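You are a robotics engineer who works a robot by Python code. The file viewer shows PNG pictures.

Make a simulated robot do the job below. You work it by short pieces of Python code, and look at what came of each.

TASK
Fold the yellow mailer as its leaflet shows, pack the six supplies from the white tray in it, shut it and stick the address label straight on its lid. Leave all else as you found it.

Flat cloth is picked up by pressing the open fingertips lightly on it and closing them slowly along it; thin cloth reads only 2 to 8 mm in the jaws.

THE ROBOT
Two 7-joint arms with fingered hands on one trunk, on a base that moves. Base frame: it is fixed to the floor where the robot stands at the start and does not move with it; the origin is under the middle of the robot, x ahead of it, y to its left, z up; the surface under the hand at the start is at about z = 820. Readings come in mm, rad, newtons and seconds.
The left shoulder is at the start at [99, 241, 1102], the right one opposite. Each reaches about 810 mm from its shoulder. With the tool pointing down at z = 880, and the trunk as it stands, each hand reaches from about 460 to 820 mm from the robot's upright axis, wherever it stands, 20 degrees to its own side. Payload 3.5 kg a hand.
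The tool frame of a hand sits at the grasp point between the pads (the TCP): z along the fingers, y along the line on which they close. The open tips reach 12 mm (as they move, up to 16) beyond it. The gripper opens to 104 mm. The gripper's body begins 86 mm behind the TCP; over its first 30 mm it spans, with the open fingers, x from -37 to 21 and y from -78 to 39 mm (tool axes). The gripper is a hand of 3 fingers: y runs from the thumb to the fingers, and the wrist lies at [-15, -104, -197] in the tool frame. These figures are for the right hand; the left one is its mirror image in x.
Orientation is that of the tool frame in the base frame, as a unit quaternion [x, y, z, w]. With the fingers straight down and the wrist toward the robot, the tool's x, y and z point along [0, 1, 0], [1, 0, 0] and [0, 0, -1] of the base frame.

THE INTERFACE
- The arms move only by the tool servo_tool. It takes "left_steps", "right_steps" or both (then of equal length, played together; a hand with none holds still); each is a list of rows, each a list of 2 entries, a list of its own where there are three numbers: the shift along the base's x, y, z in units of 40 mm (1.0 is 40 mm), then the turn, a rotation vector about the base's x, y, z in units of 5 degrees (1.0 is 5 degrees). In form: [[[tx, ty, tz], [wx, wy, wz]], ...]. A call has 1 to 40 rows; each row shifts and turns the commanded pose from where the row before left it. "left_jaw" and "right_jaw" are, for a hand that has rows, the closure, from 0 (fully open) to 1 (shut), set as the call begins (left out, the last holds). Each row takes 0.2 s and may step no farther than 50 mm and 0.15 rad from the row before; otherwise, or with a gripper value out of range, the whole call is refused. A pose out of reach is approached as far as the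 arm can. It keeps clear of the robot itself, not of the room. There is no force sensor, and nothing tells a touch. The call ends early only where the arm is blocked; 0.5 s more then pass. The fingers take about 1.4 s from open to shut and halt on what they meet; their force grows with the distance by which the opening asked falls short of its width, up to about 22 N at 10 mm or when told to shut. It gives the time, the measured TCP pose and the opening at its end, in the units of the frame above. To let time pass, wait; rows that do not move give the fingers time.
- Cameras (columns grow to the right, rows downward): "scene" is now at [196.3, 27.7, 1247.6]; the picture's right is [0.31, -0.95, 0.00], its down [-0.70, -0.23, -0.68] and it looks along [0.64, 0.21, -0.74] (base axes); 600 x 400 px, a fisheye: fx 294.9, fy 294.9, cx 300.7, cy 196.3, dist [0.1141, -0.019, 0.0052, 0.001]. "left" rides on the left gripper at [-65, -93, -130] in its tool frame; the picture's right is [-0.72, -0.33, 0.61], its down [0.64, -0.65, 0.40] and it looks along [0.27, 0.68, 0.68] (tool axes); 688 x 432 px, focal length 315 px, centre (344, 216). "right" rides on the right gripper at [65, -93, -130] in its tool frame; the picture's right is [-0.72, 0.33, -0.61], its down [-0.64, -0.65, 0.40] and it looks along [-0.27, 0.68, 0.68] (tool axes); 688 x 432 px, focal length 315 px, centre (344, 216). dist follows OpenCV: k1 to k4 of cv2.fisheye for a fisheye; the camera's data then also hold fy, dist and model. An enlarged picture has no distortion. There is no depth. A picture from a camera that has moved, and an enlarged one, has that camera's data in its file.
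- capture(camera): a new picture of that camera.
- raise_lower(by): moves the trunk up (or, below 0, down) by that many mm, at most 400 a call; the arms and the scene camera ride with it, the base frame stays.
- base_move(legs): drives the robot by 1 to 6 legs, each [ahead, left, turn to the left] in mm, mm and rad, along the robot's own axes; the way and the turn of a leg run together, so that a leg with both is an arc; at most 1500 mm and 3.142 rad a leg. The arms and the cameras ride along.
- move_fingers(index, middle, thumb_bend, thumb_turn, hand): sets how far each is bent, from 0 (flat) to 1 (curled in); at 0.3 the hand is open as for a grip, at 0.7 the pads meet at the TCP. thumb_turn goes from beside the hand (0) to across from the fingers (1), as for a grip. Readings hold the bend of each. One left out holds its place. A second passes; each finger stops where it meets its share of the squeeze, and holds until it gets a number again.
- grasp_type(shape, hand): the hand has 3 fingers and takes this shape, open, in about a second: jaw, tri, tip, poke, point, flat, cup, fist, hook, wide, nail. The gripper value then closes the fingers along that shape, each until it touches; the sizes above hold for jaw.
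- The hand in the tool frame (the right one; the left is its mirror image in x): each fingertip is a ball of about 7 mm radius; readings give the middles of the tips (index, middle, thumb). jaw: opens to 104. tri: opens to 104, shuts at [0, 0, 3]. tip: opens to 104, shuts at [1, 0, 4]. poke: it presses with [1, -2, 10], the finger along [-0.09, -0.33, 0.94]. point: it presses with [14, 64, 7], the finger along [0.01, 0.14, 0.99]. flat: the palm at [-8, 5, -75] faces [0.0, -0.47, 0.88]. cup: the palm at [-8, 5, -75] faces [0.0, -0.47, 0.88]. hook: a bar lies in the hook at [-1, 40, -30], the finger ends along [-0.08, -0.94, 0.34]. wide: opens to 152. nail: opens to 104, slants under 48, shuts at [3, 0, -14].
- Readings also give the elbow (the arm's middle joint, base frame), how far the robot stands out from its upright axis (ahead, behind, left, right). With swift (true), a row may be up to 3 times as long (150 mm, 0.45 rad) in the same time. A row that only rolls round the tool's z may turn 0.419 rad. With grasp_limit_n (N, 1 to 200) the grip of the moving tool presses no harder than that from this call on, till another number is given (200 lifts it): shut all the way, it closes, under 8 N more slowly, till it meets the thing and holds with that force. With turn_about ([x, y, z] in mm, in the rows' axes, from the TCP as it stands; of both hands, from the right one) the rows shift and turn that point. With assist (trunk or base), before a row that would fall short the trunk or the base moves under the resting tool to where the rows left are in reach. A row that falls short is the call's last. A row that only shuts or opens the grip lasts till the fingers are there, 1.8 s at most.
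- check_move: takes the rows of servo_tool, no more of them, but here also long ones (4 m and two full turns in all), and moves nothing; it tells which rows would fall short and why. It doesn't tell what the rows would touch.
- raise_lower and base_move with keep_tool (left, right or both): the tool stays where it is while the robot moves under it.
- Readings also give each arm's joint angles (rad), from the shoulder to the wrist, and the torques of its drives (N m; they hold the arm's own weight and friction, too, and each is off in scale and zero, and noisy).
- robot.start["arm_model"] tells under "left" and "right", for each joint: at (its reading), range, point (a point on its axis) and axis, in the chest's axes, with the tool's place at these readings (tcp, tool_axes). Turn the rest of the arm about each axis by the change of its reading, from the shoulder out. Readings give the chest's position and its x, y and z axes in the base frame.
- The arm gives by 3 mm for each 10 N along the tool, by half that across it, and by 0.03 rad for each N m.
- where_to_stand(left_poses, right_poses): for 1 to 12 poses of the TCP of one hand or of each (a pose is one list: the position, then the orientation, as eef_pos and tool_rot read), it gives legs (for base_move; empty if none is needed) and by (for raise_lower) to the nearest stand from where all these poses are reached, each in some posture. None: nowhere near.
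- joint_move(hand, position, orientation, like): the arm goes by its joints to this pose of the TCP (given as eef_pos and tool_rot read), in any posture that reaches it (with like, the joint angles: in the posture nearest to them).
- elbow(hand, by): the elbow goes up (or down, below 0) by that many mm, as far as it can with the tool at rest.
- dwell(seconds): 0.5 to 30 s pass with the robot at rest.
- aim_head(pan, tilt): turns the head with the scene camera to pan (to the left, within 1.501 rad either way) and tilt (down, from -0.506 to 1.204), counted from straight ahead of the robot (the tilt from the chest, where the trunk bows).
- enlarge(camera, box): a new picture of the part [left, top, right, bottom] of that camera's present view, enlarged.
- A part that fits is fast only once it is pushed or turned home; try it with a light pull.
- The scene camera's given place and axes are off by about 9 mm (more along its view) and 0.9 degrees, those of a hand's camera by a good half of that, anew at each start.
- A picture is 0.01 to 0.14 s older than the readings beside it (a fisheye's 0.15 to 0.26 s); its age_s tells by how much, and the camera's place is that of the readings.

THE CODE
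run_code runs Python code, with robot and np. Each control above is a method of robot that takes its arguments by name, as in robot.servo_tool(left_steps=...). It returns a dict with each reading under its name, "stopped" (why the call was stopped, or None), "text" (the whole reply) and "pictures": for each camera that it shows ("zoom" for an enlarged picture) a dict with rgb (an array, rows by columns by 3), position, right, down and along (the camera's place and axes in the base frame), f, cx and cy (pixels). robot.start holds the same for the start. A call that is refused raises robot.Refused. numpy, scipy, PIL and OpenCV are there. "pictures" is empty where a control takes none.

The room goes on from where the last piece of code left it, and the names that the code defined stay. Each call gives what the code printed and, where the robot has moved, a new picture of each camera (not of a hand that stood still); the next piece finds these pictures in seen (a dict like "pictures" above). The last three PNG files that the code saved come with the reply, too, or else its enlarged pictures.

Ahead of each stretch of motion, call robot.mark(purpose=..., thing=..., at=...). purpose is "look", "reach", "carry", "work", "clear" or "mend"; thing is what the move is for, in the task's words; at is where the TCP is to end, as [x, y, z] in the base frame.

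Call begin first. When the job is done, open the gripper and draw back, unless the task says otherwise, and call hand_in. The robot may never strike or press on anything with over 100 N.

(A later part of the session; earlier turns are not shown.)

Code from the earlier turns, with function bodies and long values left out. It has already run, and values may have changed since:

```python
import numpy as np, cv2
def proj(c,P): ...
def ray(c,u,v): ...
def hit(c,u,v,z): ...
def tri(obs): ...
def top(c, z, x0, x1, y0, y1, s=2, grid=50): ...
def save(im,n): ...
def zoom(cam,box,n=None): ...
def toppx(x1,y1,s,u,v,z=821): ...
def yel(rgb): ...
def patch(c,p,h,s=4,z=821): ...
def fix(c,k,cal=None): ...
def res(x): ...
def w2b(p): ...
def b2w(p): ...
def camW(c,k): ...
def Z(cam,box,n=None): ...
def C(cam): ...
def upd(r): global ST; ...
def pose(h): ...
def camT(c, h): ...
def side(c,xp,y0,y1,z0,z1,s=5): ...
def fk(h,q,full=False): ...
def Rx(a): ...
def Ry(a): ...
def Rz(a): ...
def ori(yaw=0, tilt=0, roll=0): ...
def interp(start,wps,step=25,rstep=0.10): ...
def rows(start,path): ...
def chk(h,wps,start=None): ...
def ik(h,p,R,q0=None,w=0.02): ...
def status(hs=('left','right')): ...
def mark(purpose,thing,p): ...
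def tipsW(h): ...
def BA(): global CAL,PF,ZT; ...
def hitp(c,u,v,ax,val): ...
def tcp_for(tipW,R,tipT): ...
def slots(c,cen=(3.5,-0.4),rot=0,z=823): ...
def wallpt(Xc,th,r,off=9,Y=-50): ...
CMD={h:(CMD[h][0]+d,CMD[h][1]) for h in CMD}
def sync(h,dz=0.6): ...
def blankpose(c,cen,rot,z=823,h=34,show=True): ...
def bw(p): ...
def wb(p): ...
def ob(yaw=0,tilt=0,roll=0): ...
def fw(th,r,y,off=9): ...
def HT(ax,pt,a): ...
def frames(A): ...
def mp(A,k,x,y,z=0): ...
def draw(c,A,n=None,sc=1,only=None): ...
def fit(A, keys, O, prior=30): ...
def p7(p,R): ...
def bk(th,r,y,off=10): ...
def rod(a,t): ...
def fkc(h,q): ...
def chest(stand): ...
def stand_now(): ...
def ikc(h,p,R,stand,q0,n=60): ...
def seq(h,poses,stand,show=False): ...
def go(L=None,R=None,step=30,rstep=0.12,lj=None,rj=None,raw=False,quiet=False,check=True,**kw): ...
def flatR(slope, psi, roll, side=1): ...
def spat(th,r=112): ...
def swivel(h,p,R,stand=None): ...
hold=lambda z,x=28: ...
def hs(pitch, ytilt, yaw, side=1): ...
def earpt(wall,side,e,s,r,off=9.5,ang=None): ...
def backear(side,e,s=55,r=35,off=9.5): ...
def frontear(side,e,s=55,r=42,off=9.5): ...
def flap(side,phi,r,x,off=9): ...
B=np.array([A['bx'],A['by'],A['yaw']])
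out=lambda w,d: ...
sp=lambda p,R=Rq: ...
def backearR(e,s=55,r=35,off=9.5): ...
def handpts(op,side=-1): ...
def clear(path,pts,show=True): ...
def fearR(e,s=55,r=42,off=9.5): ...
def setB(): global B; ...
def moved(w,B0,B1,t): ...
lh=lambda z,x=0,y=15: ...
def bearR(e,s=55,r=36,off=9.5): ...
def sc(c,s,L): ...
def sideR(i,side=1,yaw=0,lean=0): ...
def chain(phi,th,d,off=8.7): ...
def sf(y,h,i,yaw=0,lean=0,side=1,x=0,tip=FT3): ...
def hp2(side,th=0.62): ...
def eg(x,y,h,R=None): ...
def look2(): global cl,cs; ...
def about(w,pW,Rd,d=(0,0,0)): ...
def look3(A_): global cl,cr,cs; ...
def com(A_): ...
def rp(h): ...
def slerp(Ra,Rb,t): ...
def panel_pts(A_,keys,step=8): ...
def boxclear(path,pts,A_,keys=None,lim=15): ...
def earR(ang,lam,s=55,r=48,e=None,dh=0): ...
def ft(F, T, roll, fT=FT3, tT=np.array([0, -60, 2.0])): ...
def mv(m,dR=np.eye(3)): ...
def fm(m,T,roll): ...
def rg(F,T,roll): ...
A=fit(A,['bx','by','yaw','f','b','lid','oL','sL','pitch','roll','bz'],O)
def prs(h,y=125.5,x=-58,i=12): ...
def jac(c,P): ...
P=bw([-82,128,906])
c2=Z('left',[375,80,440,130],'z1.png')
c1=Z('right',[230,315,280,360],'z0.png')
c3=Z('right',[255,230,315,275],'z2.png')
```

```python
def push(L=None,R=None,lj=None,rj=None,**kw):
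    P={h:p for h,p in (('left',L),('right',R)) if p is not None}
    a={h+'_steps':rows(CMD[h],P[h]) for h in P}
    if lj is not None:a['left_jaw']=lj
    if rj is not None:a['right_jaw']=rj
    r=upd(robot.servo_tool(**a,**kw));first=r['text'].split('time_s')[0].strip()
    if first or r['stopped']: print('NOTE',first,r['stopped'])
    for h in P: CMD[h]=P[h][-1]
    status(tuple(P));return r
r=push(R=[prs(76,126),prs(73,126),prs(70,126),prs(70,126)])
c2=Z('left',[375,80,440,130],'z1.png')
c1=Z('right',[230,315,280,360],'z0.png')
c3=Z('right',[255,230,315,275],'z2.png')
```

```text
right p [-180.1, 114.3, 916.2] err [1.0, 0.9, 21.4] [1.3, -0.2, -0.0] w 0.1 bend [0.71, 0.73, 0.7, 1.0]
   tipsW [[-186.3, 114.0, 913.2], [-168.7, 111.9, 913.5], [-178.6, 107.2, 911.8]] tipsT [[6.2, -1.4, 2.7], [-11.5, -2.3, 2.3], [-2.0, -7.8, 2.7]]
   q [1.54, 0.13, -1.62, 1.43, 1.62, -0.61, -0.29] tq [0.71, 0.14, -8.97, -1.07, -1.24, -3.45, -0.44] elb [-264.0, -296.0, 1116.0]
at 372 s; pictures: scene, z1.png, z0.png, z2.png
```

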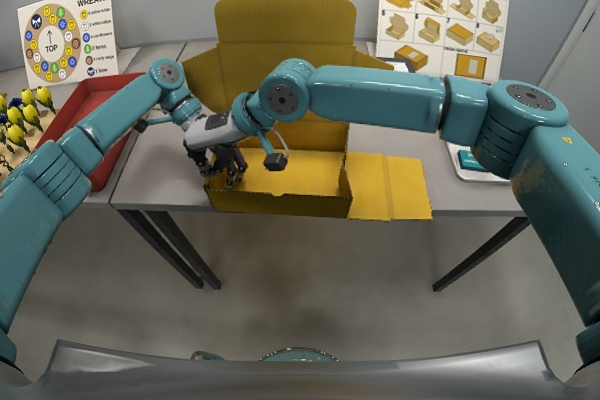

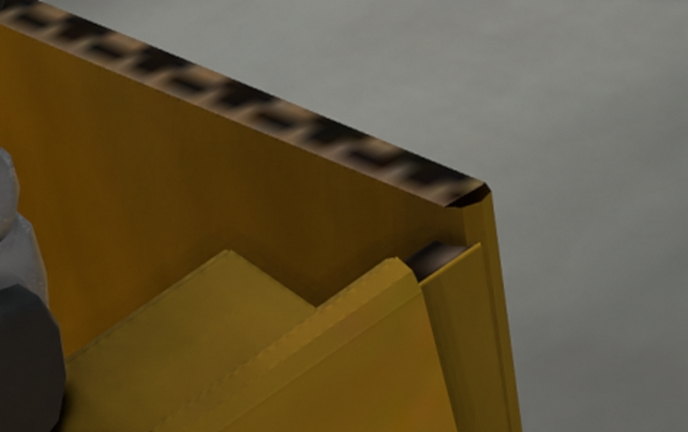

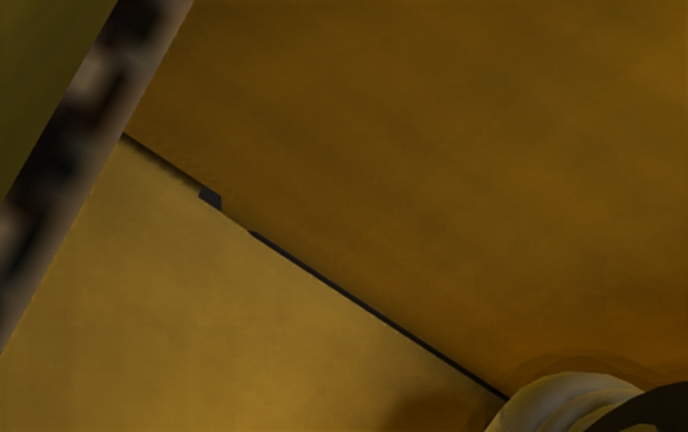

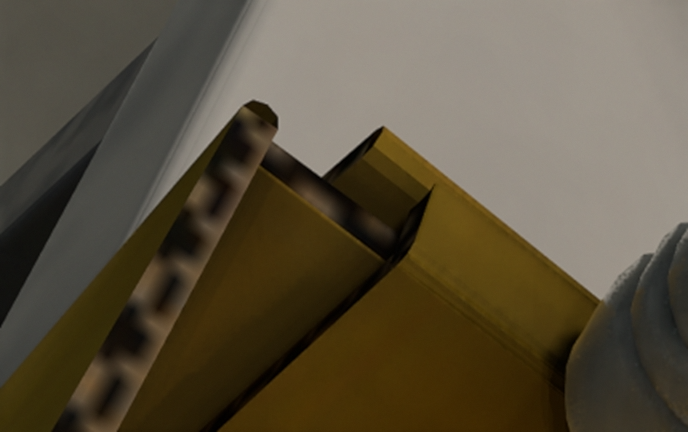

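```python
r=push(R=[prs(67,126),prs(64,126),prs(62,126),prs(62,126)])
print([wb(t).round(1) for t in tipsW('right')])
c2=Z('left',[375,80,440,130],'z1.png')
c1=Z('right',[230,315,280,360],'z0.png')
c3=Z('right',[255,230,315,275],'z2.png')
```

```text
right p [-179.9, 116.7, 917.3] err [1.2, 3.4, 30.5] [1.9, 0.0, -0.1] w 0.1 bend [0.72, 0.73, 0.71, 1.0]
   tipsW [[-186.2, 116.5, 914.4], [-170.2, 115.2, 916.1], [-178.1, 112.3, 915.1]] tipsT [[6.2, -1.4, 2.7], [-9.8, -1.1, 0.9], [-2.1, -4.7, 1.1]]
   q [1.53, 0.12, -1.62, 1.43, 1.63, -0.61, -0.3] tq [-4.86, 1.36, -15.9, -2.14, -2.15, -5.44, -0.81] elb [-267.0, -294.0, 1112.0]
[array([-65.7, 127. , 914.4]), array([-49.7, 126.2, 916.1]), array([-57.5, 123.1, 915.1])]
at 374 s; pictures: scene, z1.png, z0.png, z2.png
```

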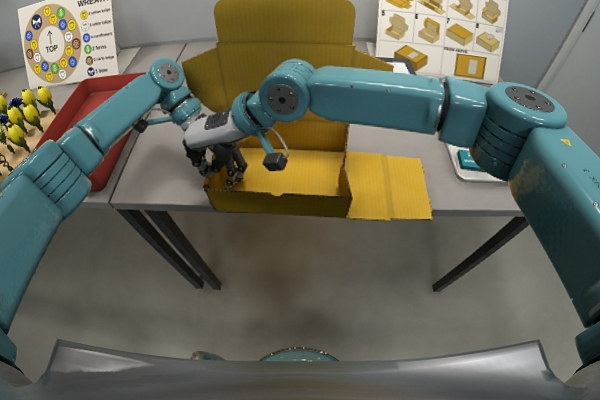

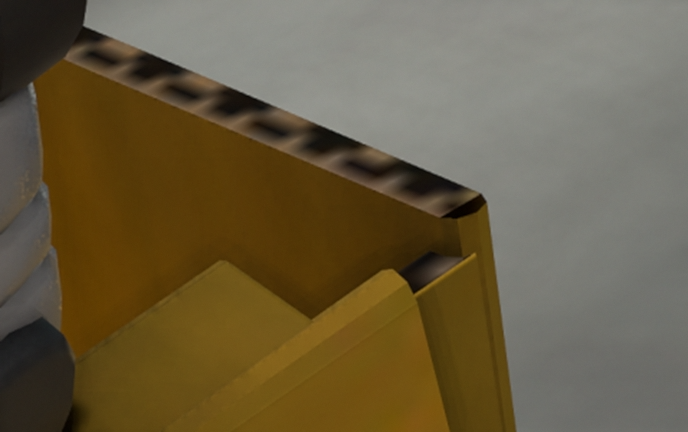

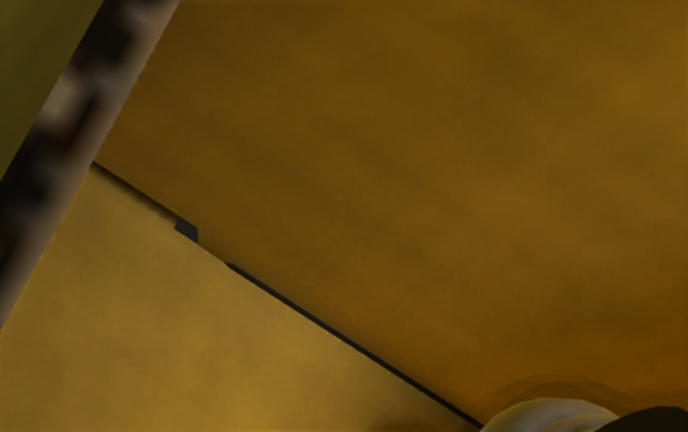

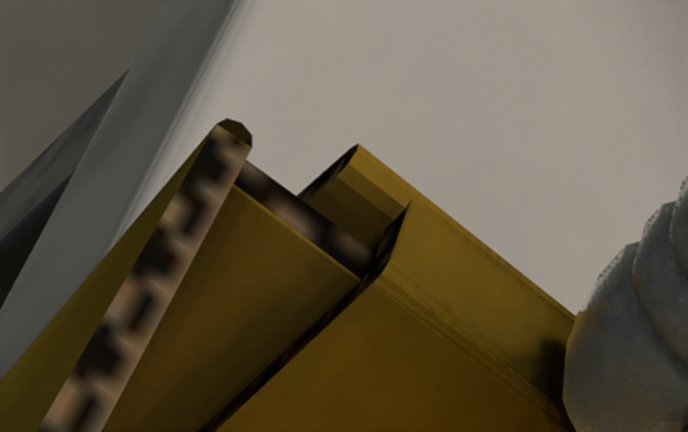

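```python
r=push(R=[prs(h,126) for h in (68,74,80,85,89,92,95,98,100)])
c2=Z('left',[375,80,440,130],'z1.png')
c1=Z('right',[225,315,285,365],'z0.png')
c3=Z('right',[255,230,315,275],'z2.png')
```

```text
right p [-181.9, 110.6, 925.2] err [-0.8, -2.8, 0.4] [-0.2, -0.2, 0.1] w 0.1 bend [0.71, 0.72, 0.71, 1.0]
   tipsW [[-187.7, 112.2, 922.5], [-171.9, 111.1, 922.4], [-181.4, 107.9, 922.1]] tipsT [[5.9, 0.7, 2.9], [-10.0, 0.6, 3.0], [-0.7, -3.2, 2.5]]
   q [1.57, 0.13, -1.63, 1.46, 1.62, -0.64, -0.26] tq [13.68, -1.06, 6.41, 0.6, 0.26, 0.71, 0.04] elb [-263.0, -295.0, 1131.0]
at 376 s; pictures: scene, right, z1.png, z0.png, z2.png
```

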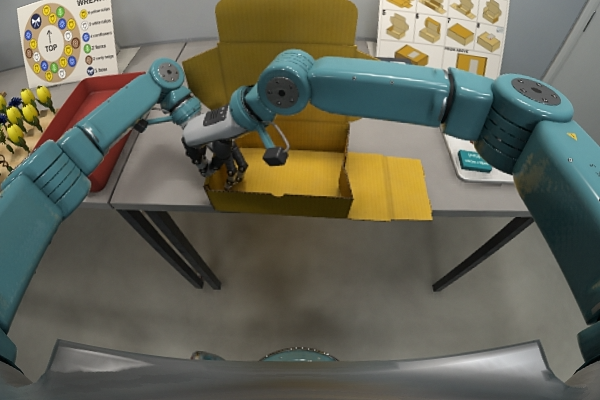

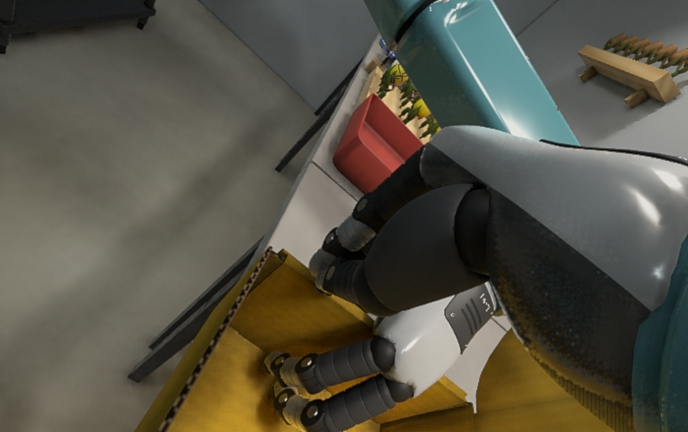

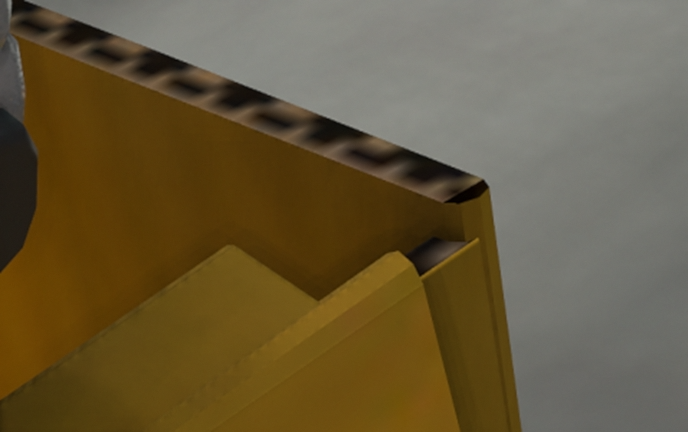

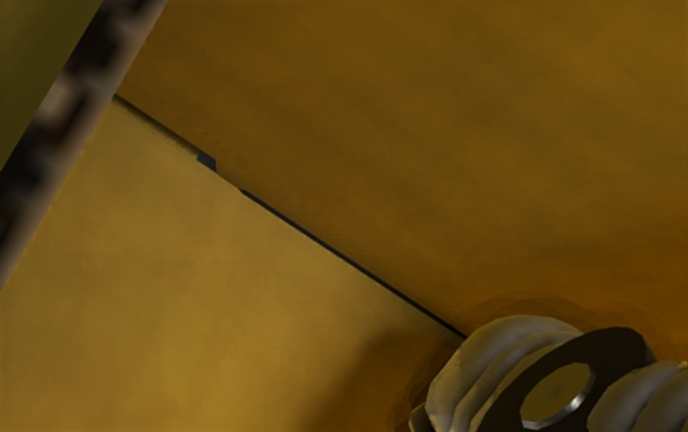

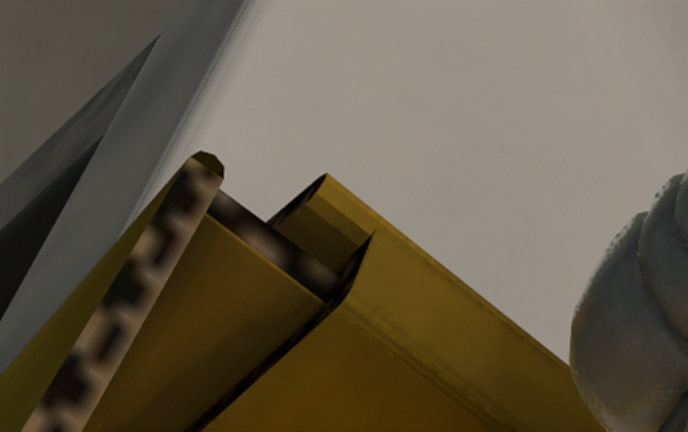

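```python
A.update(sL=80,iL=100)
def rpose(x,y,h,i=12,yaw=2,lean=0): R=sideR(i,-1,-yaw,lean);return (bw([x,y,821.5+h]),R)
w=[rpose(-58,95,125),rpose(-48,-60,128,yaw=6),rpose(-40,-118,116,yaw=8)]
mark('reach','front right ear of the mailer',w[-1][0])
go(R=w,step=36,rj=0.68)
look3(A)
```

```text
right p [-166.4, -130.0, 936.8] err [1.8, -0.8, -0.7] [-0.2, 0.1, 0.2] w 46.7 bend [0.51, 0.51, 0.54, 1.0]
   tipsW [[-167.2, -98.3, 939.1], [-150.7, -100.4, 939.4], [-171.7, -159.8, 927.0]] tipsT [[6.1, 30.9, 4.1], [-10.5, 31.6, 3.9], [0.3, -31.7, 3.4]]
   q [1.54, 0.86, -1.54, 1.87, 1.85, -0.73, -0.58] tq [11.54, 1.71, 6.59, 1.23, 0.29, 0.64, 0.05] elb [-343.0, -494.0, 1135.0]
at 378 s; pictures: scene, right, d0.png, d1.png, d2.png
```

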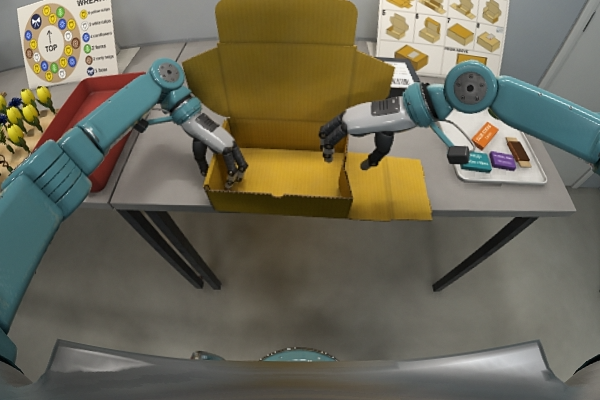

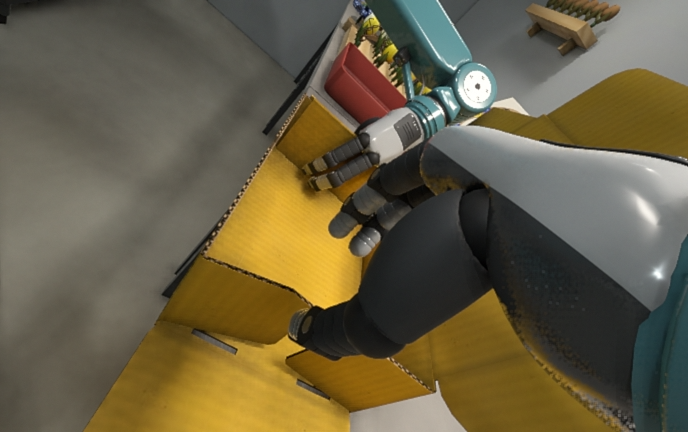

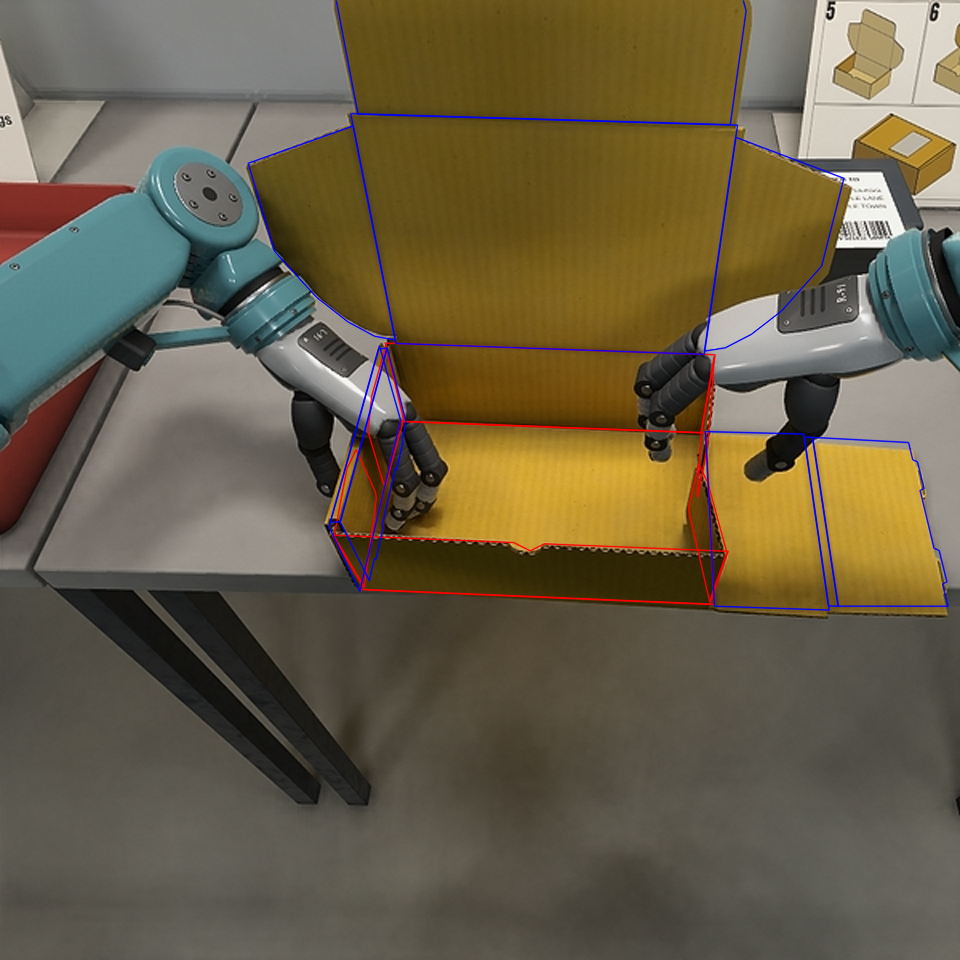

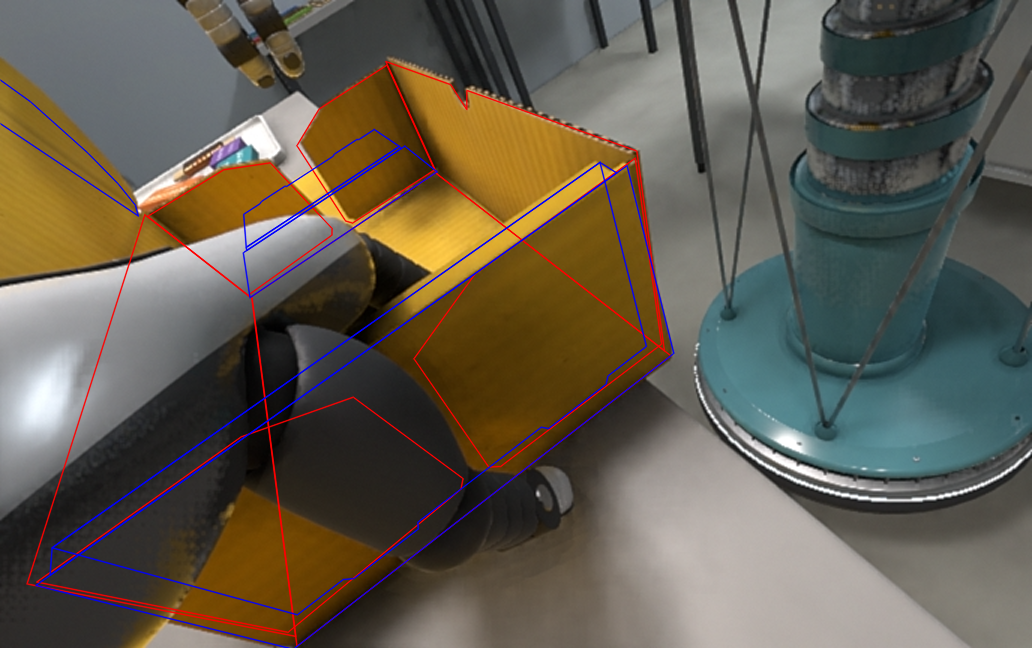

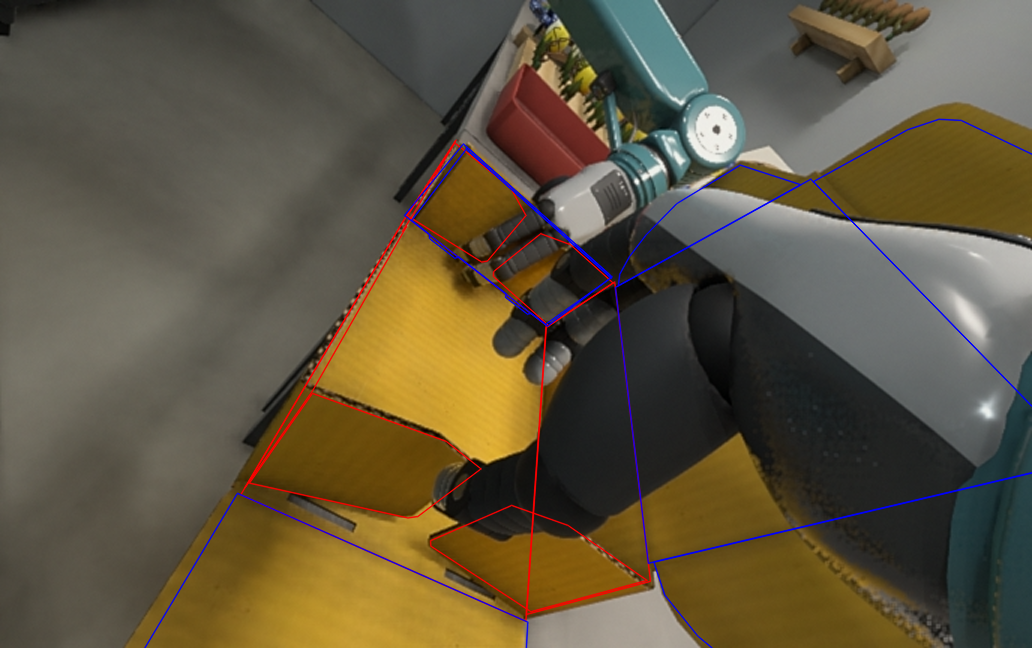

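```python
A.update(bx=-126.3,by=-13,yaw=-2.5,f=84.8,b=86);setB()
w1=rpose(-42,-120,85,i=8,yaw=0);w2=rpose(-42,-119.5,58,i=6,yaw=-4)
mark('work','front right ear of the mailer: set it square',w2[0])
go(R=[w1,w2],step=16,rj=0.80,quiet=True)
go(R=[w2]*3,raw=True,rj=1.0)
print([wb(t).round(1) for t in tipsW('right')])
look3(A)
```

```text
right p [-172.7, -130.6, 880.3] err [0.7, -0.0, 0.8] [-0.1, -0.3, 0.1] w 0.8 bend [0.71, 0.71, 0.68, 1.0]
   tipsW [[-182.2, -127.6, 877.5], [-162.9, -126.5, 877.4], [-174.4, -137.8, 877.8]] tipsT [[9.4, 3.0, 3.1], [-9.9, 3.5, 3.3], [1.9, -7.4, 1.7]]
   q [1.45, 0.75, -1.55, 1.72, 1.88, -0.85, -0.84] tq [12.27, 1.71, 6.77, 1.56, 0.49, 0.35, 0.05] elb [-327.0, -469.0, 1108.0]
[array([ -50.9, -116.9,  877.5]), array([ -31.6, -115. ,  877.4]), array([ -42.6, -126.8,  877.8])]
at 383 s; pictures: scene, right, d0.png, d1.png, d2.png
```

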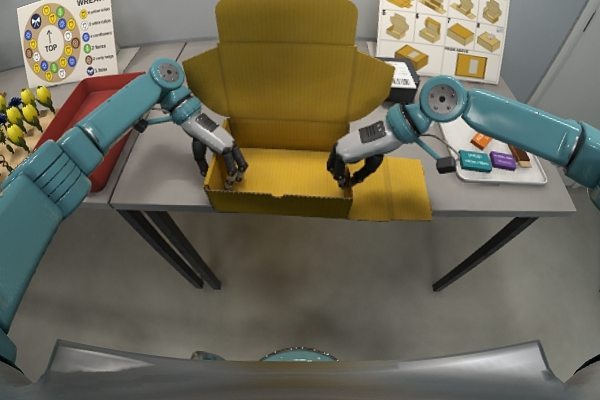

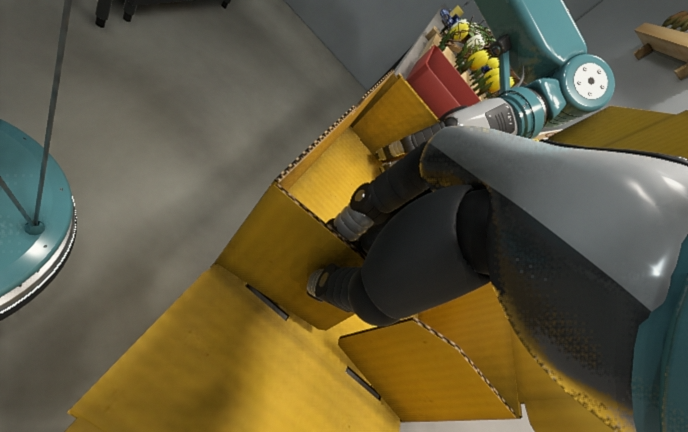

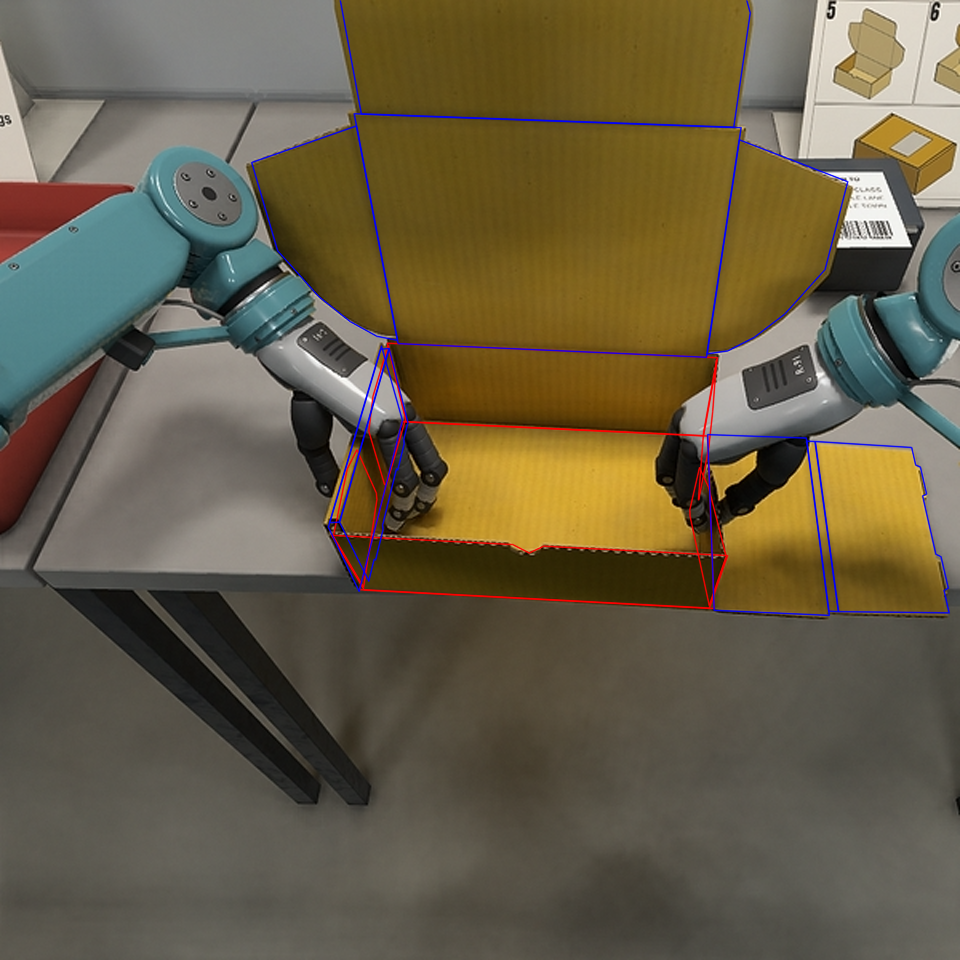

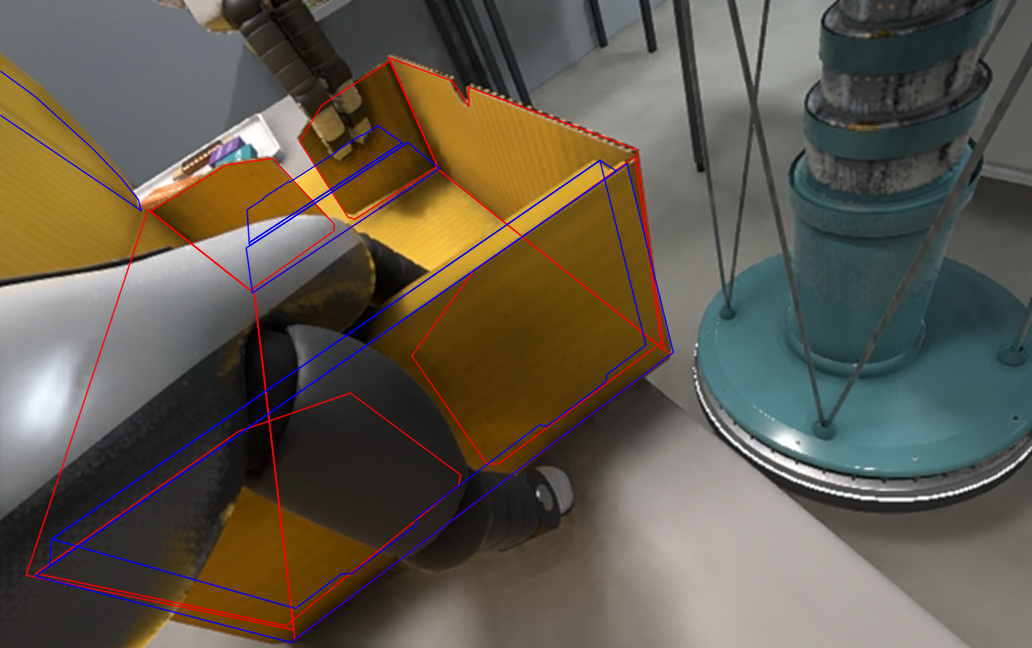

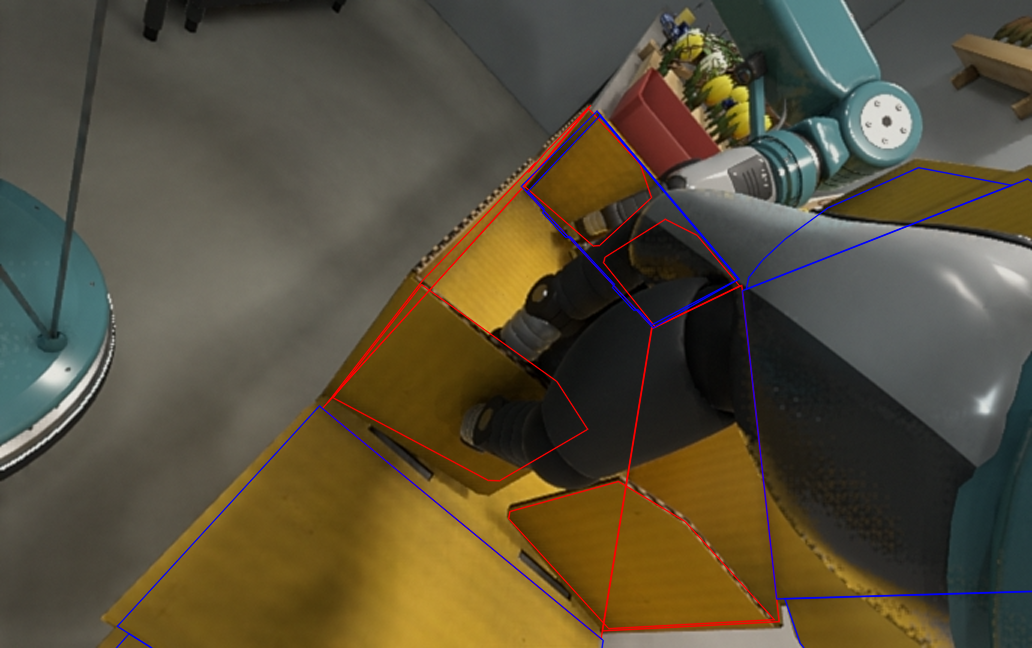

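```python
w0=CMD['right'];Rp=[]
for t in (0.25,0.5,0.75,1,1):
    w=about(w0,bw([-88,-127.5,880]),Rz(-12*t))
    w=about(w,bw([-84,-127.5,821.5]),Rz(B[2])@Ry(5.5*t)@Rz(-B[2]),[0,0,-1.5*t]);Rp.append(w)
go(R=Rp,raw=True)
pL,RL=CMD['left']
go(L=[(pL+[0,0,1],RL)]*4,raw=True,lj=1.0)
A.update(f=90,feR=88)
look3(A)
```

```text
right p [-166.9, -141.9, 874.6] err [1.0, -1.3, 1.0] [0.1, -0.3, 0.1] w 0.8 bend [0.71, 0.71, 0.68, 1.0]
   tipsW [[-176.8, -136.9, 872.8], [-158.4, -139.7, 870.2], [-170.3, -148.6, 872.4]] tipsT [[10.4, 2.8, 3.0], [-8.3, 3.3, 4.0], [1.9, -7.4, 1.7]]
   q [1.47, 0.78, -1.61, 1.72, 1.85, -0.78, -0.62] tq [10.87, 1.67, 5.73, 0.61, 0.34, 0.11, 0.02] elb [-334.0, -480.0, 1115.0]
left p [-142.5, 118.4, 838.0] err [-0.4, -1.2, 0.0] [-0.0, -0.4, -0.1] w 9.1 bend [0.63, 0.65, 0.68, 1.0]
   tipsW [[-152.9, 105.0, 836.6], [-137.2, 102.7, 831.4], [-141.5, 128.8, 834.7]] tipsT [[-6.0, 15.3, 4.5], [10.6, 13.7, 4.3], [-0.4, -10.5, 3.0]]
   q [1.26, 0.39, -1.13, 0.84, 1.84, -1.66, -1.34] tq [8.61, 1.74, 3.36, 1.71, -0.33, -0.06, 0.03] elb [-306.0, 288.0, 1057.0]
at 385 s; pictures: scene, right, left, d0.png, d1.png, d2.png
```

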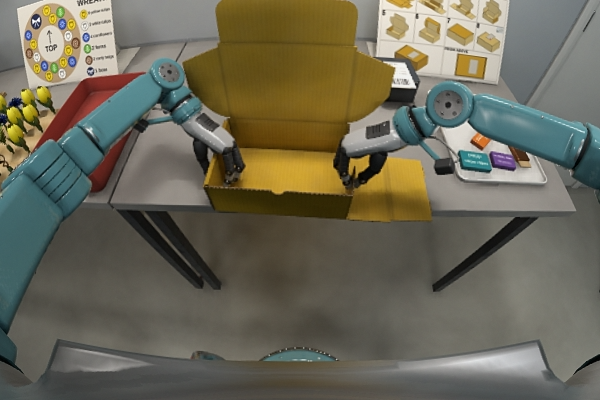

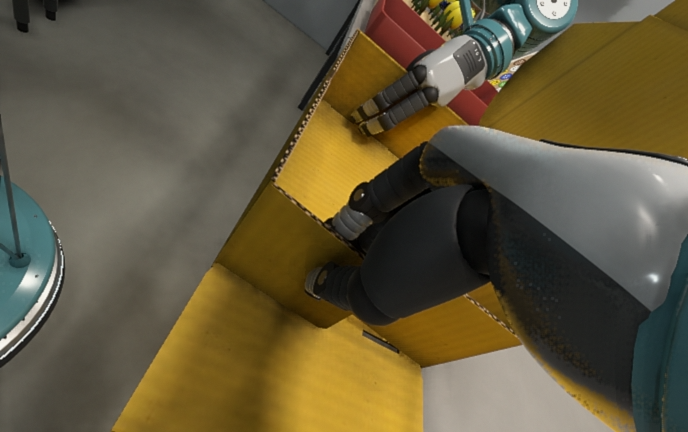

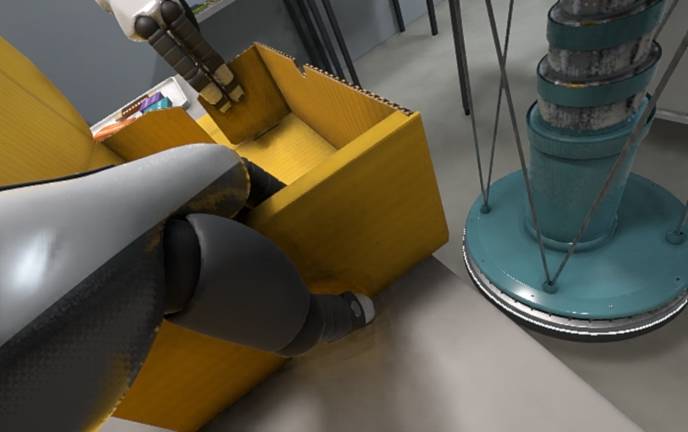

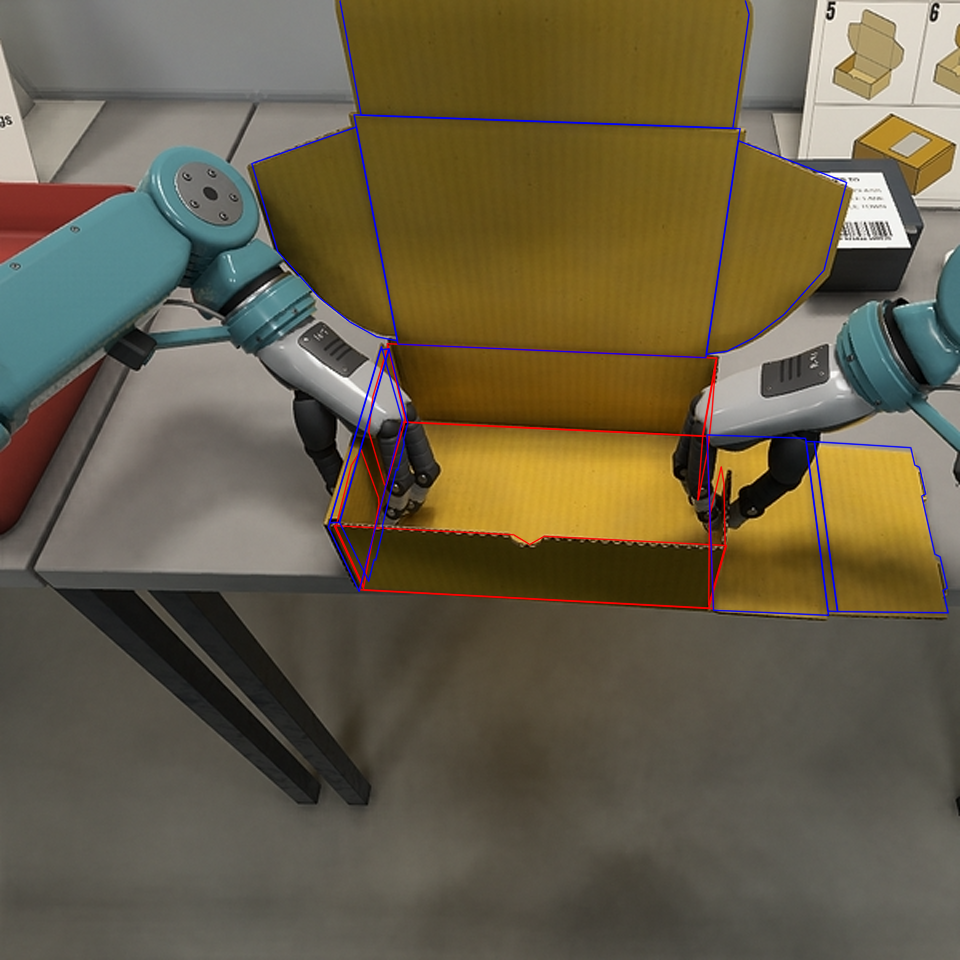

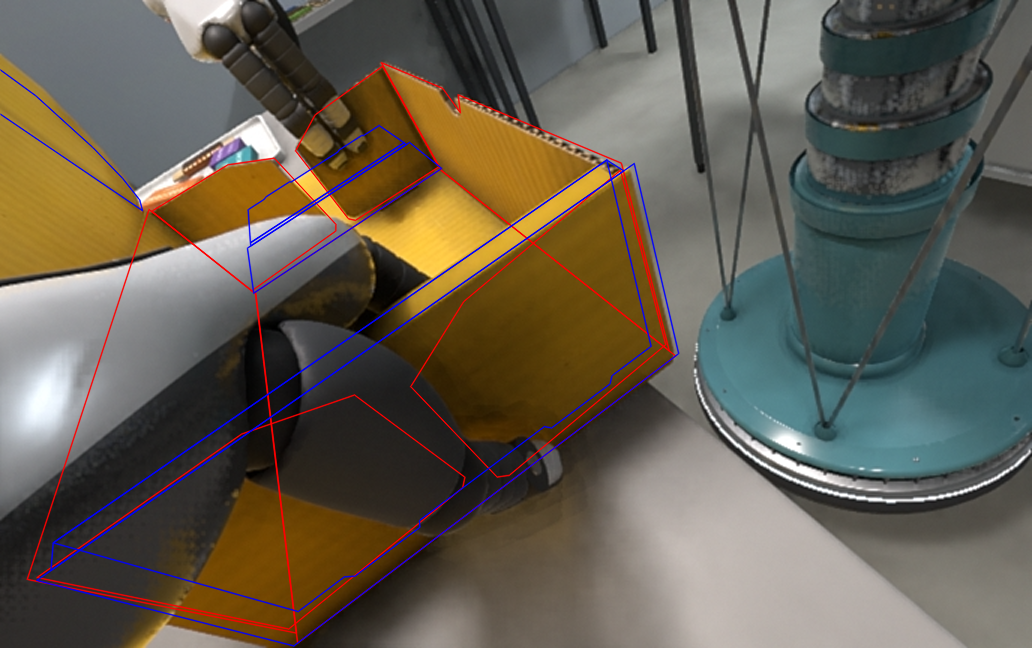

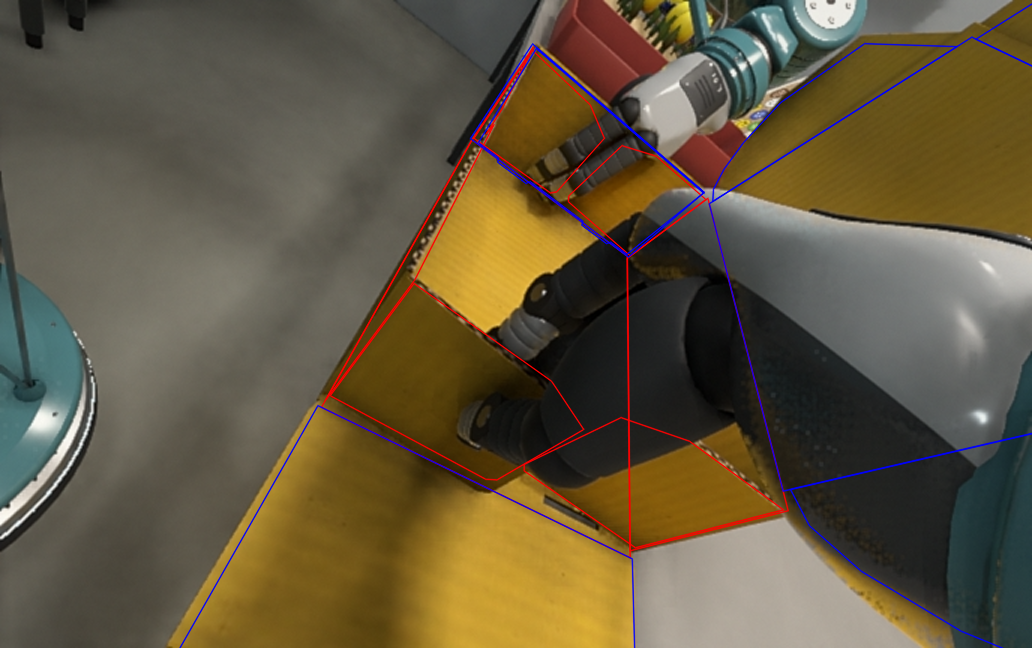

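```python
MW=np.array([-11.3,82.6,-12.7]);MJ=np.array([-11,59,4.])
def rf(x,y,h,i,yaw,tip=MW): return sf(y,h,i,yaw=-yaw*-1,side=-1,x=x,tip=tip)
w=rf(-66,325,-26,35,20);print(w[1].round(2),w[0].round(),(w[0]+w[1]@MW).round(),(w[0]+w[1]@[0,-84,-14]).round(),(w[0]+w[1]@[-15,-104,-197]).round())
p,R=CMD['right']
Wa=[(p,R),(p+[0,0,20],R),(p+[-4,-8,52],R),rf(-55,200,128,16,14),rf(-70,300,75,28,20),rf(-72,330,15,33,20),rf(-70,326,-20,35,20),rf(-68,300,-27,35,20),rf(-68,275,-26,35,20)]
Wl=[rf(-68,277,0,35,20),rf(-64,273,35,36,20),rf(-54,258,73,37,20),rf(-46,240,97,38,20)]
PW=dict(handpts(152,-1));PW['idx']=(np.array([5.8,82.2,-13.3]),8);PW['mid']=(MW,8);PW['th']=(np.array([0,-84,-14.]),8.5);PW['pip']=(np.array([7,60,-40.]),9);PW['pipm']=(np.array([-11,60,-40.]),9);PW['ip']=(np.array([0,-70,-30.]),9)
path=interp(CMD['right'],Wa+Wl,10,0.1)
clear(path,PW);boxclear(interp(Wa[2],Wa[3:],10,0.1),PW,A,lim=25)
print(chk('right',Wa+Wl)['text'][:300]);print(np.round(seq('right',Wa+Wl,stand_now(),True),2))
```

```text
[[-0.92  0.31  0.22]
 [ 0.38  0.76  0.53]
 [ 0.    0.57 -0.82]] [-240. -386.  738.] [-206. -335.  796.] [-269. -457.  701.] [-302. -575.  839.]
{'table': (5, 'mid', 51)}
45 {'iR': (10, 'pipm', 44)}
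every row is in reach
right fingertips at the last pose, as now bent (base frame): [[263.0, 129.0, 857.0], [278.0, 118.0, 857.0], [262.0, 118.0, 851.0]]
right [1.31, 0.76, -1.37, 1.71, 1.73, -0.91, -0.58] 0.0 0.81 wrist [-158.0, -266.0, 1058.0] elb [-344.0, -474.0, 1082.0] 532
right [1.26, 0.76, -1.24, 1.73, 1.68, -1.01, -0.54] 0.0 0.78 wrist [-158.0, -266.0, 1078.0] elb [-347.0, -473.0, 1074.0] 532
right [1.26, 0.78, -1.15, 1.78, 1.68, -1.09, -0.5] 0.0 0.73 wrist [-162.0, -274.0, 1110.0] elb [-350.0, -480.0, 1079.0] 532
right [0.66, 1.29, -0.69, 2.01, 1.98, -0.85, -0.94] 0.0 0.5 wrist [-252.0, -433.0, 1075.0] elb [-493.0, -573.0, 1095.0] 548
right [-0.09, 0.86, 0.22, 1.74, 1.97, -1.23, -1.36] 0.0 0.77 wrist [-302.0, -544.0, 972.0] elb [-581.0, -522.0, 980.0] 600
right [0.02, 0.7, 0.22, 1.4, 1.96, -1.41, -1.65] 0.0 0.6 wrist [-308.0, -579.0, 889.0] elb [-567.0, -489.0, 946.0] 626
right [0.09, 0.64, 0.16, 1.23, 1.95, -1.43, -1.78] 0.0 0.57 wrist [-306.0, -576.0, 845.0] elb [-551.0, -475.0, 934.0] 625
right [0.08, 0.59, 0.15, 1.28, 1.9, -1.39, -1.76] 0.0 0.61 wrist [-303.0, -551.0, 838.0] elb [-554.0, -462.0, 925.0] 605
right [0.06, 0.55, 0.15, 1.36, 1.86, -1.35, -1.71] 0.0 0.66 wrist [-302.0, -526.0, 839.0] elb [-560.0, -452.0, 918.0] 585
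right [0.03, 0.58, 0.18, 1.46, 1.87, -1.34, -1.63] 0.0 0.66 wrist [-302.0, -528.0, 865.0] elb [-567.0, -460.0, 923.0] 587
right [0.01, 0.6, 0.21, 1.57, 1.89, -1.34, -1.53] 0.0 0.67 wrist [-298.0, -524.0, 896.0] elb [-570.0, -465.0, 927.0] 587
right [0.04, 0.61, 0.21, 1.67, 1.88, -1.31, -1.4] 0.0 0.69 wrist [-288.0, -510.0, 929.0] elb [-564.0, -467.0, 928.0] 582
right [0.07, 0.6, 0.19, 1.74, 1.86, -1.29, -1.31] 0.0 0.72 wrist [-279.0, -493.0, 949.0] elb [-557.0, -464.0, 926.0] 574
[0.81 0.78 0.73 0.5  0.77 0.6  0.57 0.61 0.66 0.66 0.67 0.69 0.72]
at 385 s; pictures: scene
```

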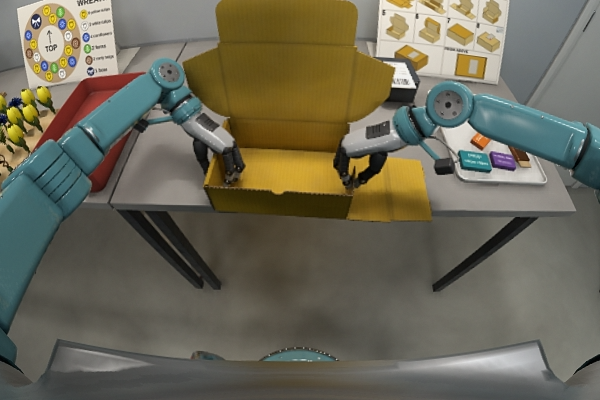

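```python
Wa=[(p+[0,0,22],R,7),(p+[-4,-8,54],R,18),rf(-55,200,128,16,12),rf(-70,300,75,28,15),rf(-72,330,15,33,15),(*rf(-70,326,-18,35,15),22),(*rf(-68.5,300,-26,35,15),22),(*rf(-68,277,-25,35,15),18)]
Pr=[CMD['right']]*2+interp(CMD['right'],Wa,36,0.14)
pL,RL=CMD['left'];Pl=interp(CMD['left'],[(pL+[0,0,-8],RL)],4)
clear(Pr,PW)
mark('reach','right side wall of the mailer',Wa[-1][0])
go(L=Pl,R=Pr,raw=True,rj=0.0)
look3(A)
```

```text
{'table': (5, 'mid', 23)}
left p [-141.6, 118.5, 836.5] err [0.6, -1.1, 6.5] [-0.2, -0.5, -0.1] w 8.2 bend [0.67, 0.7, 0.69, 1.0]
   tipsW [[-150.1, 108.0, 837.0], [-134.3, 106.2, 831.6], [-141.8, 126.2, 835.3]] tipsT [[-5.6, 12.1, 2.2], [11.0, 10.0, 2.2], [-1.6, -7.6, 1.3]]
   q [1.26, 0.39, -1.12, 0.82, 1.83, -1.66, -1.35] tq [5.36, 0.76, 0.31, 0.72, -1.07, 1.35, -0.26] elb [-305.0, 287.0, 1056.0]
right p [-234.9, -343.2, 739.4] err [0.4, -2.2, 0.7] [-0.1, 0.1, 0.1] w 150.9 bend [0.14, 0.16, 0.0, 1.0]
   tipsW [[-222.9, -283.8, 797.8], [-205.8, -288.7, 797.5], [-257.3, -416.9, 703.4]] tipsT [[6.4, 82.8, -13.5], [-11.4, 83.0, -13.0], [-0.7, -83.8, -14.6]]
   q [0.29, 0.98, -0.62, 1.26, 2.55, -1.09, -2.03] tq [6.61, 9.97, 4.33, 2.34, 0.87, -0.4, 0.02] elb [-511.0, -531.0, 996.0]
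at 391 s; pictures: scene, right, d0.png, d1.png, d2.png
```

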